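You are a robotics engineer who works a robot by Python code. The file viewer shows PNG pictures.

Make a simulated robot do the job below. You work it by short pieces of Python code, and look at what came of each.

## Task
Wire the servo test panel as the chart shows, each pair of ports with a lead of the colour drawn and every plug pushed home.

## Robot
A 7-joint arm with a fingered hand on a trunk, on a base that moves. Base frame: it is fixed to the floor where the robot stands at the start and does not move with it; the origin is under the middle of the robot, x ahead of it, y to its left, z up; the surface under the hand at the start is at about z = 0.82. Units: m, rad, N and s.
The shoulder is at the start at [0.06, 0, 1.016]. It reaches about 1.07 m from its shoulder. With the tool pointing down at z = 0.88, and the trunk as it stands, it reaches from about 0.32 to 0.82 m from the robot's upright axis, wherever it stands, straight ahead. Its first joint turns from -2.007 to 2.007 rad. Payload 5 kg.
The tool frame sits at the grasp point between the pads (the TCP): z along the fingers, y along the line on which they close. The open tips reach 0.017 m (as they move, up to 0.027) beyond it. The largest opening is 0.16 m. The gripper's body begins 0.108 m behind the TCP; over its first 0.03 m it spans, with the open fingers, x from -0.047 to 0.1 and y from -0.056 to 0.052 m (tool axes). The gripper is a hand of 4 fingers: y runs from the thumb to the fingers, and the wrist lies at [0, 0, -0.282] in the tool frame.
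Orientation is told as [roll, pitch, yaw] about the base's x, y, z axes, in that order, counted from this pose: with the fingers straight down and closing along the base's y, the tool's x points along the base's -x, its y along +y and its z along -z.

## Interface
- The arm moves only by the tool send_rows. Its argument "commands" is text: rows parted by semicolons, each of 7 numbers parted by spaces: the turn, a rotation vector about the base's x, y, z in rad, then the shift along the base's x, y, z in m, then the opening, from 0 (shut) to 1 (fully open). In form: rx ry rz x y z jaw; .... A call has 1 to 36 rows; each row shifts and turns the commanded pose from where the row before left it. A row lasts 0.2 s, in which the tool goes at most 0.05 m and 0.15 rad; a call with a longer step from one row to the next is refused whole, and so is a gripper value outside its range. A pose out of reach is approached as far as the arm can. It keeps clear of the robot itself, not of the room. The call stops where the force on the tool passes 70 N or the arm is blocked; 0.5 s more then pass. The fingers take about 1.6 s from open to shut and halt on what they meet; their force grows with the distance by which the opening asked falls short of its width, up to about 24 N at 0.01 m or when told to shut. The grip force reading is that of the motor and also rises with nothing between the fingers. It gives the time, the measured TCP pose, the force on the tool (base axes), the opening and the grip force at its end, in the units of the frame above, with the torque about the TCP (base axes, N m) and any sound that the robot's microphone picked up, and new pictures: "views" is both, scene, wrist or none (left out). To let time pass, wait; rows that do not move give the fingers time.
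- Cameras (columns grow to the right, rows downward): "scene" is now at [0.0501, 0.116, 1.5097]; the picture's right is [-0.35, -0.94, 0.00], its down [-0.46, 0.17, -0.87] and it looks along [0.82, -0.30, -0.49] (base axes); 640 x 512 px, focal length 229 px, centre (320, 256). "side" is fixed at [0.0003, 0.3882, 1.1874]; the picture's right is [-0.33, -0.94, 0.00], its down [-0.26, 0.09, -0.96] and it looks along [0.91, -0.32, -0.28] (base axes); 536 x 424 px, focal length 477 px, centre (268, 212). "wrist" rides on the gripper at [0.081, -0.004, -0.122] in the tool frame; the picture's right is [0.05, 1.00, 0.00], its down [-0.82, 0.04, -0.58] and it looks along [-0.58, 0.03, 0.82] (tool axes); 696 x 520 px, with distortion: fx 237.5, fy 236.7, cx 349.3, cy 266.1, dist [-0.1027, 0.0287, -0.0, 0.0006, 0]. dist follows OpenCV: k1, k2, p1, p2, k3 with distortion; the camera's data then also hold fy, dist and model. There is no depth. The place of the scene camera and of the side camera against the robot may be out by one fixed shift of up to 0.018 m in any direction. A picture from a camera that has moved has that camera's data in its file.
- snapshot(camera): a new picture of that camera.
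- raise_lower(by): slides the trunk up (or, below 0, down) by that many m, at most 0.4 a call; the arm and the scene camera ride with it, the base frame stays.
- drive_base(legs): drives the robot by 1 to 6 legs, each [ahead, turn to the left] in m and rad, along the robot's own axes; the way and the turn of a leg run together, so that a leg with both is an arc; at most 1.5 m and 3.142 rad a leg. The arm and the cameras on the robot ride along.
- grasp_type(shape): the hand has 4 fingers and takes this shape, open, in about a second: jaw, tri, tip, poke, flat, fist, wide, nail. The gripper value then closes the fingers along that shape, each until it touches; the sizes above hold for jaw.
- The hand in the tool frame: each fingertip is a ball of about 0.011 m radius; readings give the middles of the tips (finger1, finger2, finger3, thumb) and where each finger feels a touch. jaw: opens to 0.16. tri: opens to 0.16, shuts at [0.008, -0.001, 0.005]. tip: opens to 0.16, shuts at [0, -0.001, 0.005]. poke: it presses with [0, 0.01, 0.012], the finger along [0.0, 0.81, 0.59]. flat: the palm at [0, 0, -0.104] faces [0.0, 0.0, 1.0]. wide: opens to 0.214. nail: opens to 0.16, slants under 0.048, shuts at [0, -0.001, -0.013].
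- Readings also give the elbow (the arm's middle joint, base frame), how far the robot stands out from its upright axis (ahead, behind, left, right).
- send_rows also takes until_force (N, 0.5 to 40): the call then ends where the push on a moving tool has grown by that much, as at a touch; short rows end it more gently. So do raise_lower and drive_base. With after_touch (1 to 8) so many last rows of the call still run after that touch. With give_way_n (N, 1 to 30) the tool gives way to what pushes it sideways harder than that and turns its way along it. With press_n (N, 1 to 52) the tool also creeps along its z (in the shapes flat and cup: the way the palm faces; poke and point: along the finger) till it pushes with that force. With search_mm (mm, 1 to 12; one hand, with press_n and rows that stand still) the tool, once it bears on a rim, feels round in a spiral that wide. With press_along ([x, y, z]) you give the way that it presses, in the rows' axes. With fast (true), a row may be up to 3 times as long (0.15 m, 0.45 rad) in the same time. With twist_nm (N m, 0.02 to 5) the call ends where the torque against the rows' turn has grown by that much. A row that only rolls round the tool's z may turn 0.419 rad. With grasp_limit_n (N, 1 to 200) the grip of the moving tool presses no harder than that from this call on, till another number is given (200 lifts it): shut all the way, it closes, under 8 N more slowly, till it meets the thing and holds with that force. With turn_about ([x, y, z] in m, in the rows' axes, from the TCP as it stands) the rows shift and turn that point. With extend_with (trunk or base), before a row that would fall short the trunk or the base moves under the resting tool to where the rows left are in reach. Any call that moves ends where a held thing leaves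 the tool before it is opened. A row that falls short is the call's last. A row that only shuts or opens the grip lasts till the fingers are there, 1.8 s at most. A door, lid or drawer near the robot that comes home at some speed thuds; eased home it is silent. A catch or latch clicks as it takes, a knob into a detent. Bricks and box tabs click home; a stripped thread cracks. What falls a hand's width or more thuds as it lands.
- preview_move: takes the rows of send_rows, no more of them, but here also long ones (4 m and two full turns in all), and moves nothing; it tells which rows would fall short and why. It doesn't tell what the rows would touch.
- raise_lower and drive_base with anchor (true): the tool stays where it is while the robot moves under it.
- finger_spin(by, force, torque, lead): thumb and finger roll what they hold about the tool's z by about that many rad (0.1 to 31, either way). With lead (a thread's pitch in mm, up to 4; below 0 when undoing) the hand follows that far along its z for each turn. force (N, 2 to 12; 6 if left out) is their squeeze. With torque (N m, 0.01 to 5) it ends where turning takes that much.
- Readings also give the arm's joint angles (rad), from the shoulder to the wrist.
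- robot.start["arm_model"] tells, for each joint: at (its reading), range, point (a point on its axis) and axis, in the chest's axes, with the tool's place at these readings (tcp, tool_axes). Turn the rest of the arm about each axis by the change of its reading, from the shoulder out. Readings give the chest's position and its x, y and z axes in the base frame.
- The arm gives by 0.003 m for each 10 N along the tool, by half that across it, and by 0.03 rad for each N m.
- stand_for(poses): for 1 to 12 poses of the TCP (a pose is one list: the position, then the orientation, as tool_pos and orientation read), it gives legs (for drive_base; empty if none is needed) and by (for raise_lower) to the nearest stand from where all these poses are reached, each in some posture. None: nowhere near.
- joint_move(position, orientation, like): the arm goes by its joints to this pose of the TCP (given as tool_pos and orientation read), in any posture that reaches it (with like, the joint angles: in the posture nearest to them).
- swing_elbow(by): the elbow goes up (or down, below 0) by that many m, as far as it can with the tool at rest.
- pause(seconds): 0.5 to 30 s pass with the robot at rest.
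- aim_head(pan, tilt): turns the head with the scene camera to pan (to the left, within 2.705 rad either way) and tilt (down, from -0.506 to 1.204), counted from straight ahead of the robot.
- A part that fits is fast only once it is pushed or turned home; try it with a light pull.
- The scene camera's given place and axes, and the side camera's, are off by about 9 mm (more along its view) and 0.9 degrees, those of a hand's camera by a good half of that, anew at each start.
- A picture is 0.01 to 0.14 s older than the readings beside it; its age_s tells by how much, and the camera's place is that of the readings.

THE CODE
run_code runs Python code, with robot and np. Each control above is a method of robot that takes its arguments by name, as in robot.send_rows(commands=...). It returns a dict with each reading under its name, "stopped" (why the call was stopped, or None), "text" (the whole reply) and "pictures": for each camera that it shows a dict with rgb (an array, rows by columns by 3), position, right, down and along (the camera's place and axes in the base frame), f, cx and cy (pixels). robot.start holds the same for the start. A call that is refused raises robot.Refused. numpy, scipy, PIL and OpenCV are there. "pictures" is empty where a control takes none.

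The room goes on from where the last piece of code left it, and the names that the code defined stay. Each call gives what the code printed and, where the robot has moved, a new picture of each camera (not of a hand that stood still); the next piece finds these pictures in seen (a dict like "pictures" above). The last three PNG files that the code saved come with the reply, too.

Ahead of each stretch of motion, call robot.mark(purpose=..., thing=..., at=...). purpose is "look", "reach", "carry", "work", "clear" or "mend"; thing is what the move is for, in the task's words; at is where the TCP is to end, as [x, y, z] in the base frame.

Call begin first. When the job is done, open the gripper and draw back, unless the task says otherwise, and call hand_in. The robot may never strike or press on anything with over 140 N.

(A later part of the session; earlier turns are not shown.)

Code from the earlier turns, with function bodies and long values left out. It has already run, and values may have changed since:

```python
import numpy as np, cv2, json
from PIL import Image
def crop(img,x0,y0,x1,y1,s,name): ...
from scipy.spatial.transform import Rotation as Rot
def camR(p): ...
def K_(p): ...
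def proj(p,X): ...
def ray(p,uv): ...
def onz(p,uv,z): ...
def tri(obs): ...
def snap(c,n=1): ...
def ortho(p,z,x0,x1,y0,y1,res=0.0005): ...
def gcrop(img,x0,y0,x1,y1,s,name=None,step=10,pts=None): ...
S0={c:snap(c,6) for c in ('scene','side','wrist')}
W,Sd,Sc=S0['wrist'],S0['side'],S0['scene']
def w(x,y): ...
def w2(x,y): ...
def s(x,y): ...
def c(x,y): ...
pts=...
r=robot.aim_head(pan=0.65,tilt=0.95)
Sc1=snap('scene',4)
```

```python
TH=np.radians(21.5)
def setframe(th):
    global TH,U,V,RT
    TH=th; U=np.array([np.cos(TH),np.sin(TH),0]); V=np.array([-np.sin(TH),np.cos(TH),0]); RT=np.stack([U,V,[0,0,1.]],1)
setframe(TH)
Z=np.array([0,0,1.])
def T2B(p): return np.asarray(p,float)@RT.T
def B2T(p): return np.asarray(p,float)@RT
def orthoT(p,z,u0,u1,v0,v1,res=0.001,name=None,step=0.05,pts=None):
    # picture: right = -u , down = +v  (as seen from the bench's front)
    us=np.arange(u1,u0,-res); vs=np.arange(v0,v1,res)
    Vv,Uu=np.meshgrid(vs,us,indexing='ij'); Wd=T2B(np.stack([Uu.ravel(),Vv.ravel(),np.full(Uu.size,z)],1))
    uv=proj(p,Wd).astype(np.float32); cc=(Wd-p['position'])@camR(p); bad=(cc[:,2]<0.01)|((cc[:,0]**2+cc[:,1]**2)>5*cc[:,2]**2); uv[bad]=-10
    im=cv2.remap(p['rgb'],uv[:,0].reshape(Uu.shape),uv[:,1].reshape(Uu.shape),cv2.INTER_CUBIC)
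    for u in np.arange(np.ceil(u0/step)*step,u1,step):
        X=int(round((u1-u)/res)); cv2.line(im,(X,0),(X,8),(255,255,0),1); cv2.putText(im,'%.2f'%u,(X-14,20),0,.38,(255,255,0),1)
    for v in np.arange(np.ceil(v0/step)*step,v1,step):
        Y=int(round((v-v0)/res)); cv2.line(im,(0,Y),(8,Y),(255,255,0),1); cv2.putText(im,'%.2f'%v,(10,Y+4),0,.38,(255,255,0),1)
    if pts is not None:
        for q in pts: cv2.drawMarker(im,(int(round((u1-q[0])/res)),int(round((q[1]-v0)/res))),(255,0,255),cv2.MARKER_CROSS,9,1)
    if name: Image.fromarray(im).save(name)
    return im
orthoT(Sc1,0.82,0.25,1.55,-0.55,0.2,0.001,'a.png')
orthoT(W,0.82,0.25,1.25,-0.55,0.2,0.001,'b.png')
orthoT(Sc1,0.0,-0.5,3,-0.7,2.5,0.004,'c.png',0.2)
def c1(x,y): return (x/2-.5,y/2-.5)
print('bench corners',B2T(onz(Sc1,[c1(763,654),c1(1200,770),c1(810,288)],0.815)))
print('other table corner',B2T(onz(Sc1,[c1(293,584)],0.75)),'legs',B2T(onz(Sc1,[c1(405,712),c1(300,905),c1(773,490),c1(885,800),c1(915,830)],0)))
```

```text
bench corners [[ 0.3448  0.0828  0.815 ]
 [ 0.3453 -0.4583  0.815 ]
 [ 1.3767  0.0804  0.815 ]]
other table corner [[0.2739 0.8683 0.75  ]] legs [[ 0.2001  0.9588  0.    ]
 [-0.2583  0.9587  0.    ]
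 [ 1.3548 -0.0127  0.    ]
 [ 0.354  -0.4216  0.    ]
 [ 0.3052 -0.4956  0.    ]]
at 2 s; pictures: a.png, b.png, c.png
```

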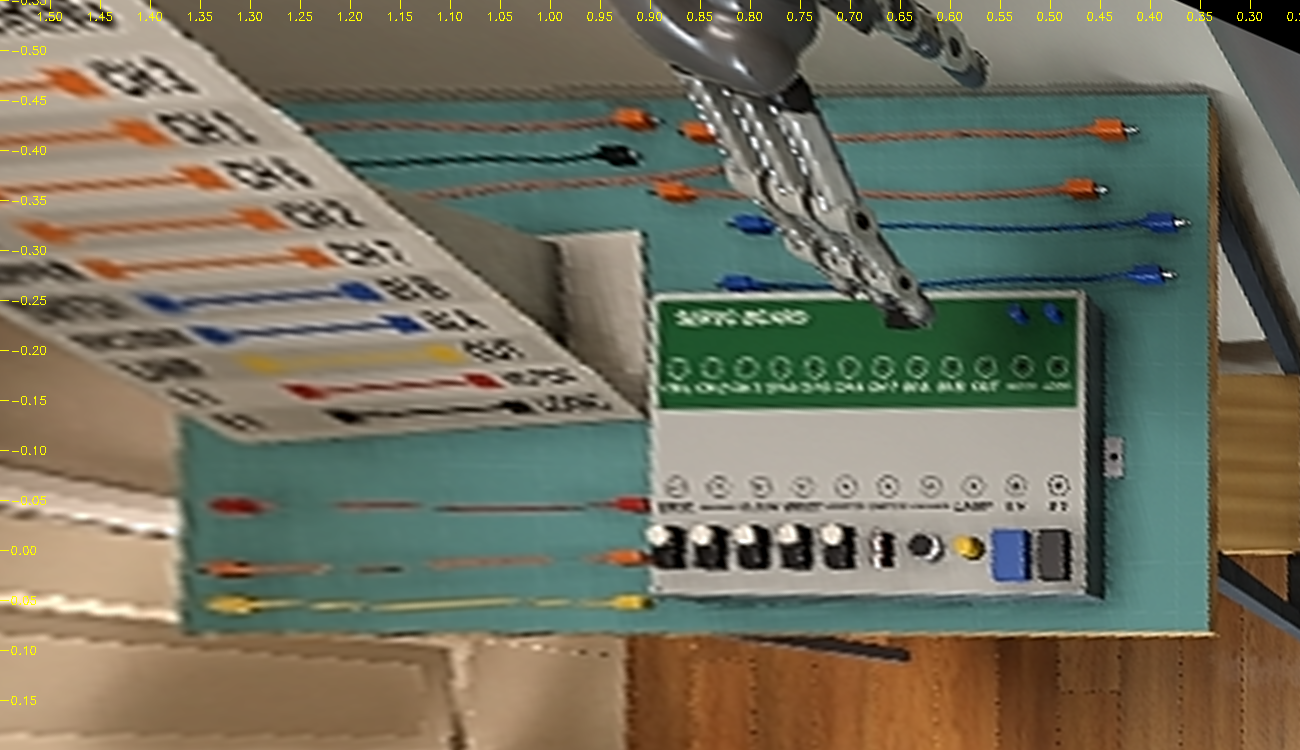

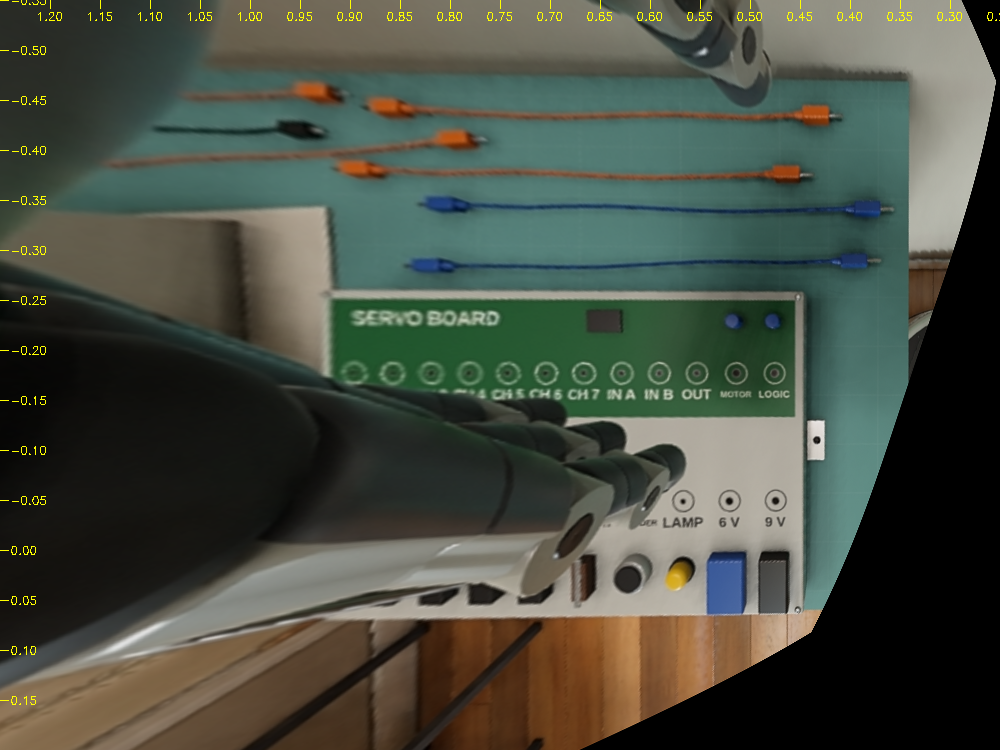

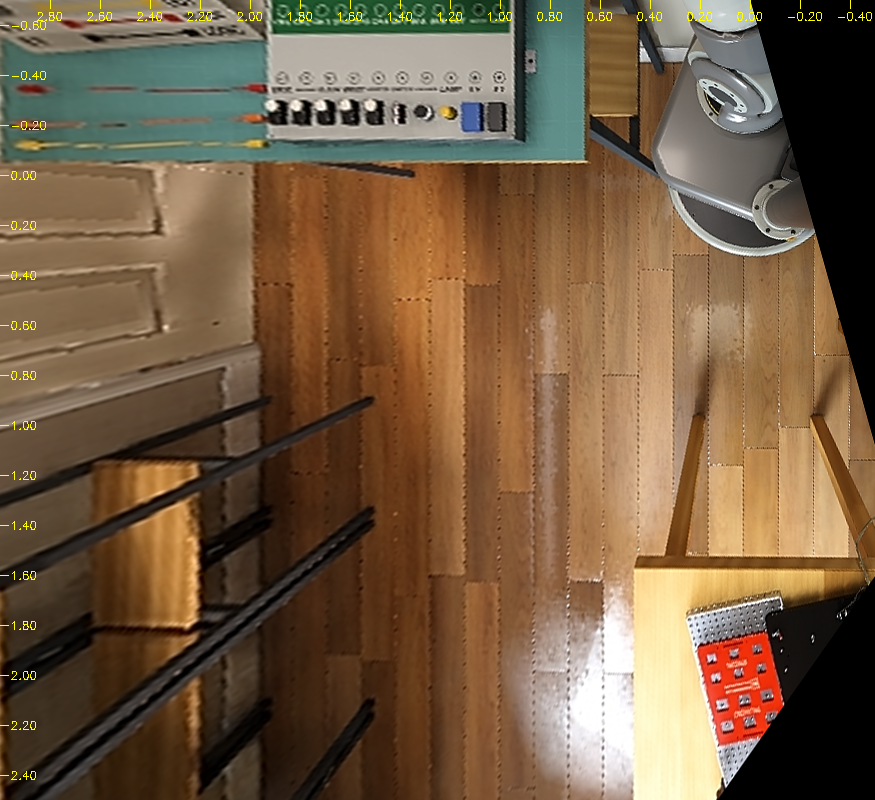

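```python
W=snap('wrist',12); Sd=snap('side',12)
a=gcrop(W['rgb'],205,80,305,150,10,None,10)
b=gcrop(W['rgb'],170,165,270,225,10,None,10)
Image.fromarray(np.vstack([a,b])).save('a.png')
gcrop(Sd['rgb'],445,280,536,352,12,'b.png',10)
```

```text
at 2 s; pictures: a.png, b.png
```

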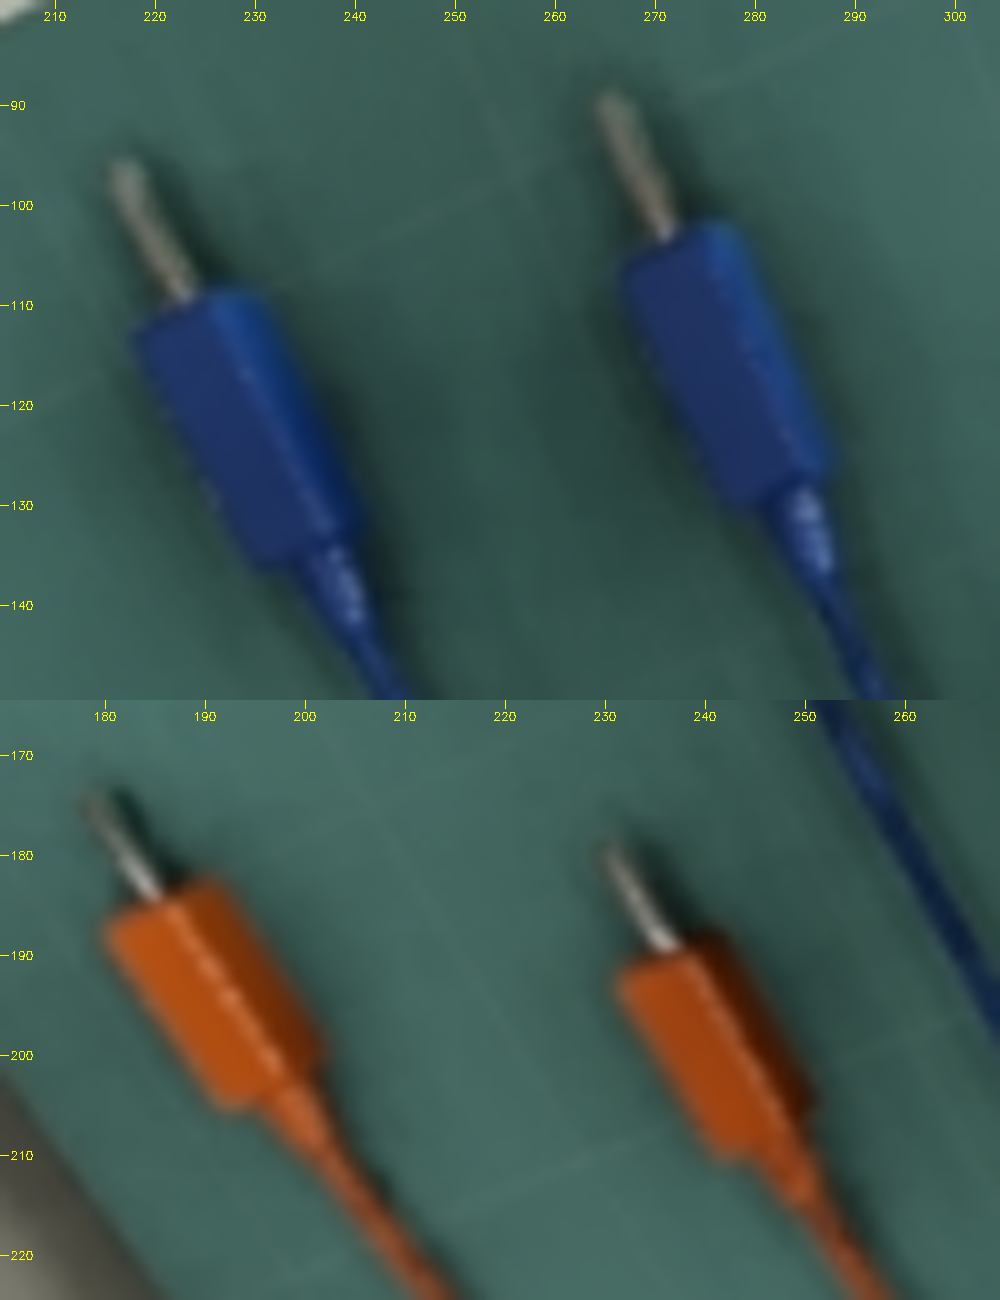

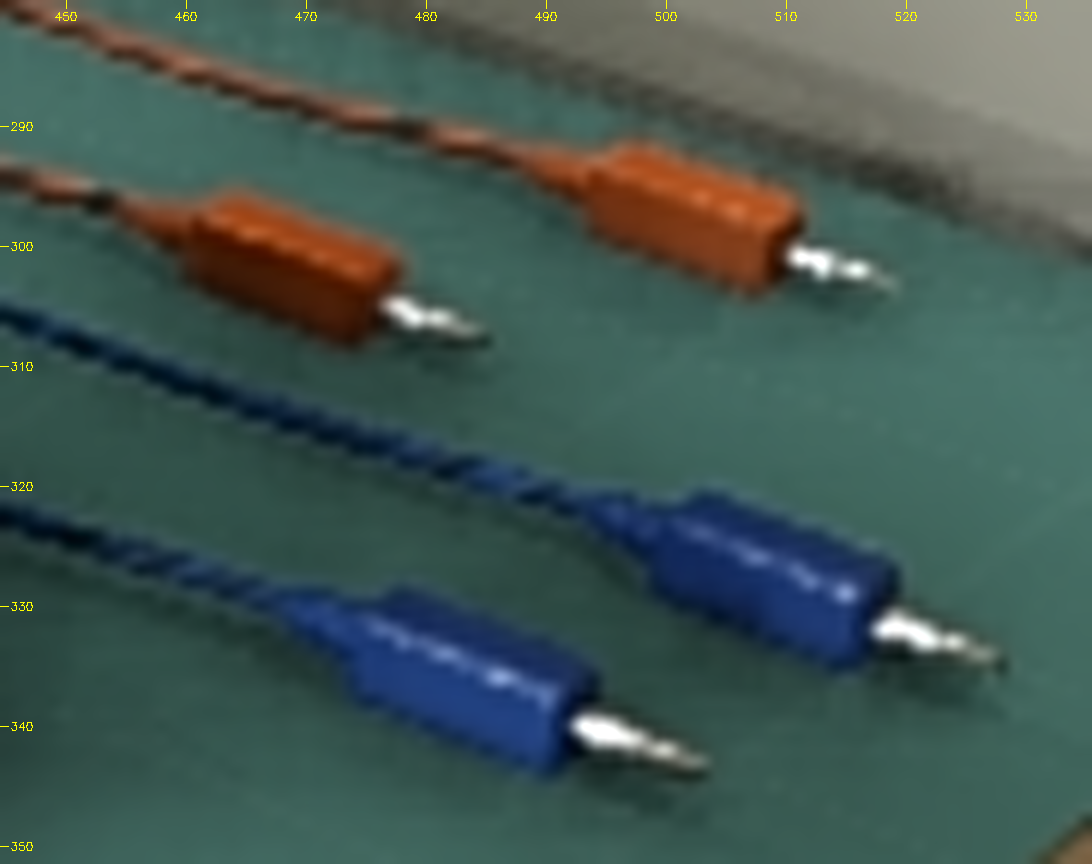

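```python
zt=0.815
q=B2T(onz(W,[(266.3,106),(274.5,103),(277,130.5),(284.5,127.5)],zt+0.011)); print(q)
q=B2T(onz(W,[(278,102.5),(287.8,126.5)],zt+0.001)); print(q)
q=B2T(onz(W,[(265,88.3),(271.5,103.5),(287,137)],zt+0.0055)); print(q)
AM=robot.start['arm_model']
q0=np.array(AM['at']); AX=np.array(AM['axis']); AX/=np.linalg.norm(AX,axis=1,keepdims=True); PT=np.array(AM['point']); RNG=np.array(AM['range'])
TCP0=np.array(AM['tcp']); RA0=np.array(AM['tool_axes']).T
def fk(q,full=False):
    R=np.eye(3); t=np.zeros(3); pts=[]; axs=[]
    for i in range(7):
        pts.append(R@PT[i]+t); axs.append(R@AX[i])
        Ri=Rot.from_rotvec(AX[i]*(q[i]-q0[i])).as_matrix()
        t=R@(PT[i]-Ri@PT[i])+t; R=R@Ri
    if full: return R@TCP0+t,R@RA0,np.array(pts),np.array(axs)
    return R@TCP0+t,R@RA0
print(fk(np.zeros(7),True))
R0=np.diag([-1,1,-1.])
def o2R(o): return Rot.from_euler('xyz',o).as_matrix()@R0
def R2o(R): return Rot.from_matrix(R@R0.T).as_euler('xyz')
print(help(robot.send_rows)); print([m for m in dir(robot) if not m.startswith('_')])
```

```text
[[ 0.384  -0.2944  0.826 ]
 [ 0.3845 -0.2852  0.826 ]
 [ 0.4087 -0.2945  0.826 ]
 [ 0.4088 -0.2856  0.826 ]]
[[ 0.3844 -0.284   0.816 ]
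 [ 0.409  -0.2842  0.816 ]]
[[ 0.3688 -0.2897  0.8205]
 [ 0.3833 -0.2897  0.8205]
 [ 0.4184 -0.2886  0.8205]]
(array([ 0.0599, -0.    ,  1.0618]), array([[-0., -1., -0.],
       [ 1., -0.,  0.],
       [-0., -0.,  1.]]), array([[ 0.06  ,  0.    , -0.0999],
       [ 0.0599, -0.    ,  0.0001],
       [ 0.06  , -0.0001,  0.1161],
       [ 0.0995, -0.    ,  0.3869],
       [ 0.0599, -0.0001,  0.5127],
       [ 0.0599, -0.0001,  0.78  ],
       [ 0.0599, -0.0001,  0.85  ]]), array([[ 0.    ,  0.    , -1.    ],
       [ 0.0001,  1.    ,  0.    ],
       [-0.    , -0.    ,  1.    ],
       [-0.    ,  1.    ,  0.    ],
       [-0.    , -0.    ,  1.    ],
       [-0.    ,  0.8659,  0.5002],
       [-0.    ,  0.    ,  1.    ]]))
Help on function call in module __main__:

call(**given)

None
['Refused', 'start']
at 2 s; pictures: none, as the robot has not moved
```

```python
LOG=[]; ST={}
def upd(r,tag=''):
    global ST
    ST=r; LOG.append((tag,r)); return r
def pose(r=None):
    r=r or ST; return np.array(r['tool_pos'],float),o2R(r['orientation'])
def brief(r=None):
    r=r or ST; p,R=pose(r)
    print('t',r['time_s'],'T',B2T(p),'F',B2T(r['contact_force']).round(1),'M',r['moment'],'gap',r['finger_gap'],'grip',r['grasp_force'],'stop:',r['stopped'])
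    for k in r:
        if k not in ('stopped','text','time_s','tool_pos','orientation','contact_force','moment','finger_gap','grasp_force','shape','fingertips','joint angles','elbow','trunk travel left (down, up)','robot x, y, heading','stands out','chest position','chest axes','head pan, tilt','pictures'): print('  ',k,r[k])
def hdir(deg): return np.cos(np.radians(deg))*U+np.sin(np.radians(deg))*V
def Rpick(adeg,th,roll=0):
    a=hdir(adeg); t=np.radians(th); z=-Z*np.cos(t)+a*np.sin(t); x=a*np.cos(t)+Z*np.sin(t)
    return Rot.from_rotvec(a*np.radians(roll)).as_matrix()@np.stack([x,np.cross(z,x),z],1)
def Rins(hdeg,th): return Rpick(hdeg,th-90)
def rowstr(rows): return '; '.join(' '.join('%.5f'%v for v in r) for r in rows)
def prev(ways):
    p,R=pose(); rows=[]
    for (p1,R1,j) in ways:
        rows.append(list(Rot.from_matrix(R1@R.T).as_rotvec())+list(p1-p)+[j]); p,R=p1,R1
    return robot.preview_move(commands=rowstr(rows))['text']
robot.mark(purpose='reach',thing='near plug of an orange lead',at=list(T2B([0.465,-0.376,0.826])))
r=upd(robot.grasp_type(shape='nail')); print(r['text'])
for th in (45,55):
    print(th,prev([(T2B([0.465,-0.376,0.90]),Rpick(180,th),0.2),(T2B([0.465,-0.376,0.826]),Rpick(180,th),0.2)]))
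a=snap('side',4); gcrop(a['rgb'],310,60,520,280,4,'a.png',20)
```

```text
time_s: 2.6
tool_pos: [0.5422, -0.0434, 0.9862]
orientation: [0.0, 0.0, 0.0]
contact_force: [-0.3, 1.0, 0.2]
moment: [0.01, -0.04, 0.02]
finger_gap: 0.1602
grasp_force: 0.0
shape: nail
fingertips: [[0.0303, 0.1217, -0.0109], [-0.0001, 0.0908, 0.0068], [-0.0303, 0.1219, -0.0116], [-0.0005, -0.0921, 0.005]]
joint angles: [0.157, 0.183, 0.077, 1.799, -0.403, 1.37, -2.033]
elbow: [0.1654, -0.0163, 1.3859]
trunk travel left (down, up): [-0.625, 0.365]
robot x, y, heading: [0.0003, 0.0011, -0.001]
stands out: [0.605, 0.302, 0.345, 0.345]
chest position: [0.0, 0.0, 1.0164]
chest axes: [[1.0, 0.0, -0.0001], [0.0, 1.0, 0.0], [0.0001, 0.0, 1.0]]
head pan, tilt: [0.649, 0.949]
45 every row is in reach
fingertips at the last pose, as now bent (base frame): [[0.515, -0.07, 0.856], [0.534, -0.097, 0.821], [0.554, -0.054, 0.814], [0.603, -0.266, 0.823]]
55 would fall short: row 1, 2 (row 1: joint 7 at its end (1 is at the shoulder); short by 0.018 m and 0.122 rad; another posture of the arm reaches the last pose; with extend_with the robot looks for a place from which the rows are in reach)
fingertips at the last pose, as now bent (base frame): [[0.52, -0.068, 0.858], [0.533, -0.097, 0.822], [0.552, -0.055, 0.809], [0.603, -0.267, 0.824]]
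at 3 s; pictures: scene, wrist, side, a.png
```

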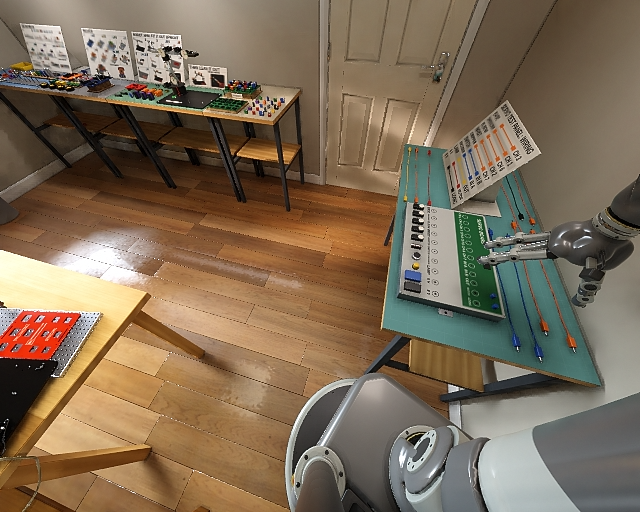

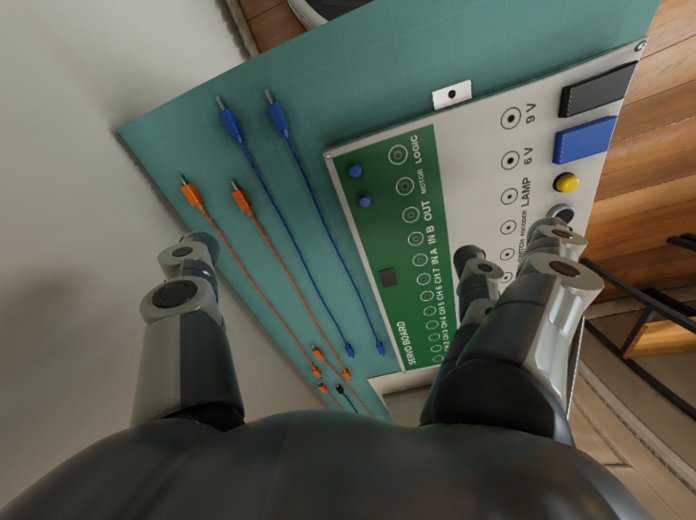

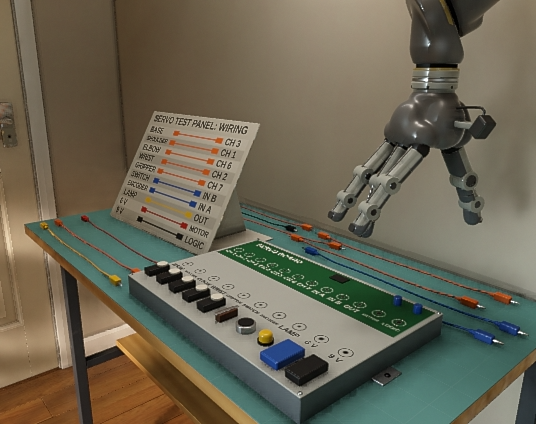

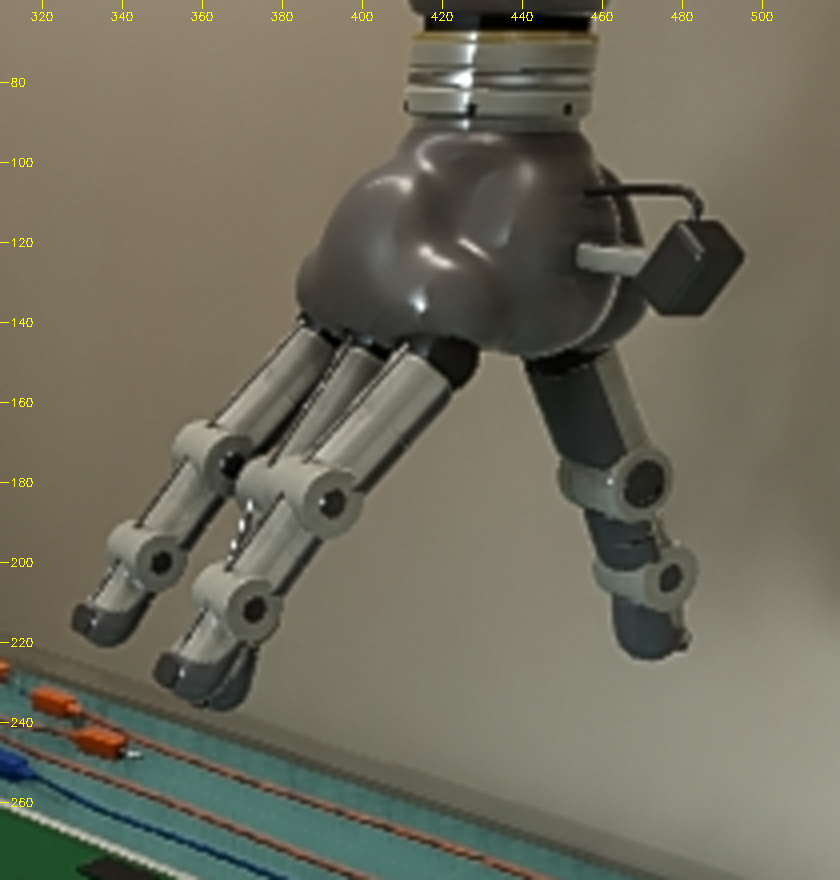

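```python
from scipy.interpolate import PchipInterpolator
JAW=1.0; PICS=[]
def mkrows(ways,vmax=0.04,wmax=0.12,start=None,minrows=2,ease=True):
    # ways: [(pos,R,jaw)], one flowing path through them
    p,R=start or pose(); P=[p]; Rs=[R]; J=[JAW]
    for w_ in ways:
        P.append(np.asarray(w_[0],float)); Rs.append(Rs[-1] if w_[1] is None else w_[1]); J.append(J[-1] if len(w_)<3 or w_[2] is None else w_[2])
    P=np.array(P); rv=[Rot.from_matrix(Rs[i+1]@Rs[i].T).as_rotvec() for i in range(len(ways))]
    d=np.array([max(np.linalg.norm(P[i+1]-P[i])/vmax,np.linalg.norm(rv[i])/wmax,abs(J[i+1]-J[i])*8,1e-3) for i in range(len(ways))])
    s=np.r_[0,np.cumsum(d)]; f=PchipInterpolator(s,P); 
    def Rat(t):
        i=min(np.searchsorted(s,t,side='right')-1,len(ways)-1); return Rot.from_rotvec(rv[i]*(t-s[i])/d[i]).as_matrix()@Rs[i]
    n=max(minrows,int(np.ceil(s[-1]))+(2 if ease and s[-1]>2 else 0))
    while True:
        wt=np.ones(n)
        if ease and n>=5: wt[[0,-1]]=.35; wt[[1,-2]]=.75
        ts=np.r_[0,np.cumsum(wt)]/wt.sum()*s[-1]; rows=[]
        for a,b in zip(ts[:-1],ts[1:]):
            rows.append(list(Rot.from_matrix(Rat(b)@Rat(a).T).as_rotvec())+list(f(b)-f(a))+[float(np.clip(np.interp(b,s,J),0,1))])
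        A=np.array(rows)
        if np.linalg.norm(A[:,:3],axis=1).max()<=0.148 and np.linalg.norm(A[:,3:6],axis=1).max()<=0.049: return rows
        n+=1
def send(rows,tag='',**kw):
    global JAW
    kw.setdefault('views','none')
    for i in range(0,len(rows),36):
        r=upd(robot.send_rows(commands=rowstr(rows[i:i+36]),**kw),tag); JAW=rows[min(i+35,len(rows)-1)][6]
        if r['stopped']: break
    return r
def go(ways,tag='',vmax=0.04,wmax=0.12,check=True,minrows=2,**kw):
    rows=mkrows(ways,vmax,wmax,minrows=minrows)
    if check and len(rows)<=36:
        t=robot.preview_move(commands=rowstr(rows))['text']
        if not t.startswith('every row'): print('NOT SENT:',t); return None
    r=send(rows,tag,**kw); brief(r); return r
def look(c='wrist',n=4,tag=''):
    p=snap(c,n); p['st']={k:v for k,v in ST.items() if k not in('pictures','text')}; p['tag']=tag; p['cam']=c; PICS.append(p); return p
for c_ in ('wrist','side'): look(c_,6,'start')
tgt=T2B([0.386,-0.341,0.875])
robot.mark(purpose='reach',thing='near plug of the outer blue lead',at=list(T2B([0.386,-0.341,0.82])))
go([(tgt,Rpick(180,0),0.14)])
print(ST['fingertips'],ST['joint angles'])
w_=look('wrist',6,'hoverB2'); s_=look('side',6,'hoverB2')
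gcrop(w_['rgb'],220,120,500,420,4,'a.png',20)
gcrop(s_['rgb'],380,120,536,360,4,'b.png',20)
```

```text
t 4.9 T [ 0.3874 -0.3415  0.8725] F [0.3 0.3 0.5] M [0.02, 0.0, 0.02] gap 0.0448 grip 0.0 stop: None
   joints allow a turn about the tool's z of [6.283, -0.524]
[[0.0301, 0.1182, -0.0102], [0.0008, 0.0263, -0.0113], [-0.0304, 0.1188, -0.0104], [0.0001, -0.0406, -0.0056]] [0.401, 0.253, 0.012, 2.028, -0.274, 1.002, -2.601]
at 5 s; pictures: scene, wrist, side, a.png, b.png
```

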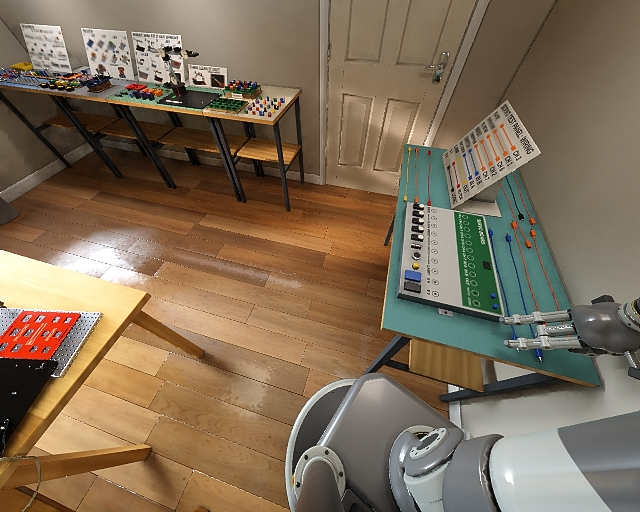

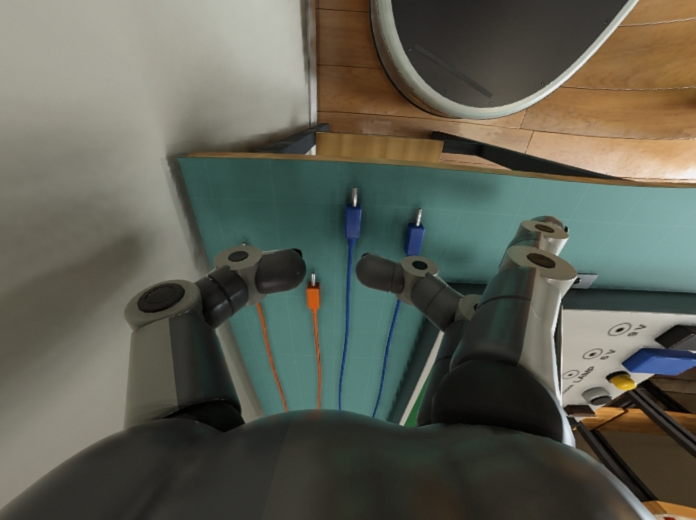

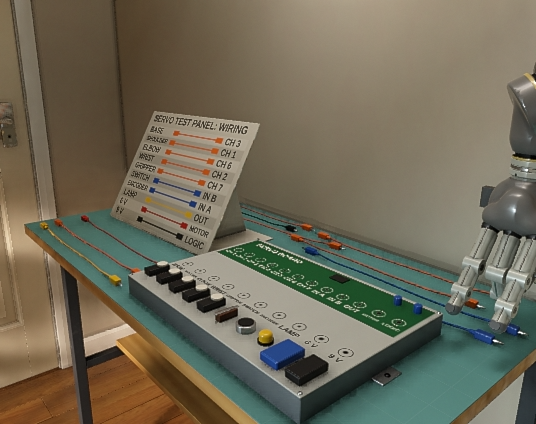

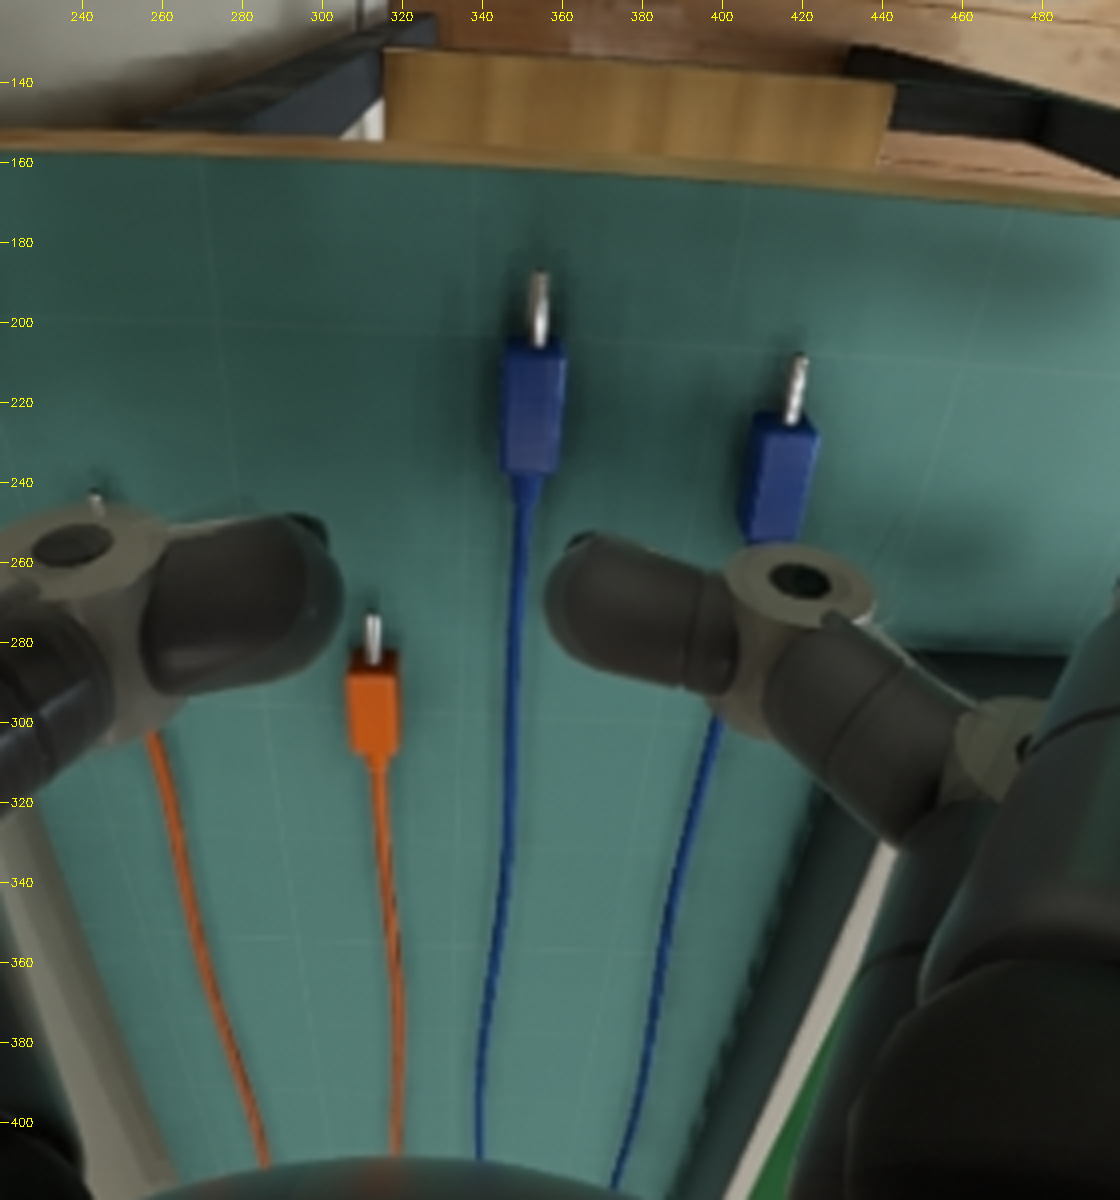

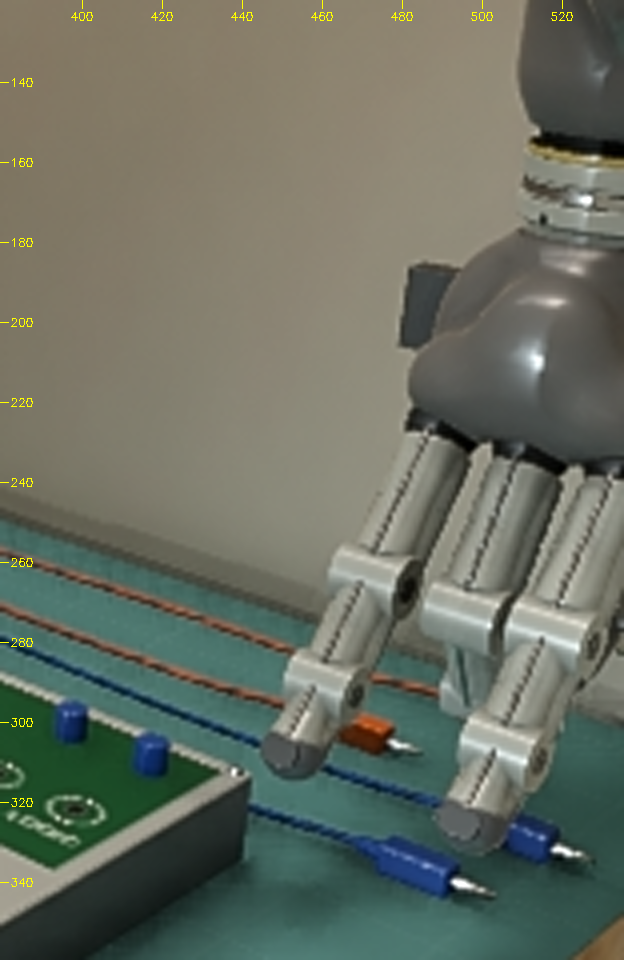

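```python
r=upd(robot.pause(seconds=0.5)); brief(); print(ST['fingertips'],ST['orientation'],ST['elbow'])
w_=look('wrist',10,'hoverB2b'); s_=look('side',8,'hoverB2b')
p,R=pose(); tips=np.array(ST['fingertips'])@R.T+p
print(proj(w_,tips),proj(s_,tips))
print('cam in tool',R.T@(w_['position']-p)); print(R.T@camR(w_))
gcrop(w_['rgb'],250,175,440,315,7,'a.png',10,proj(w_,tips))
gcrop(s_['rgb'],435,260,536,350,9,'b.png',10,proj(s_,tips))
```

```text
t 5.8 T [ 0.3876 -0.3413  0.8728] F [0.3 0.1 0.2] M [0.01, 0.05, 0.01] gap 0.023 grip 0.0 stop: None
   mean force [-0.09, -0.03, -0.11]
[[0.03, 0.1217, -0.0119], [-0.0002, 0.0194, -0.0134], [-0.0298, 0.1219, -0.012], [0.0003, -0.0258, -0.0146]] [-0.004, -0.001, 0.376] [0.1839, -0.0505, 1.3798]
[[569.2229 237.4968]
 [382.6606 275.081 ]
 [521.0658 312.9798]
 [303.2655 272.369 ]] [[504.6815 323.2933]
 [515.2602 290.9924]
 [459.9725 306.5066]
 [528.7273 281.6966]]
cam in tool [ 0.0812 -0.0041 -0.1217]
[[ 0.0521 -0.8168 -0.5746]
 [ 0.9986  0.0422  0.0305]
 [-0.0006 -0.5754  0.818 ]]
at 6 s; pictures: scene, wrist, side, a.png, b.png
```

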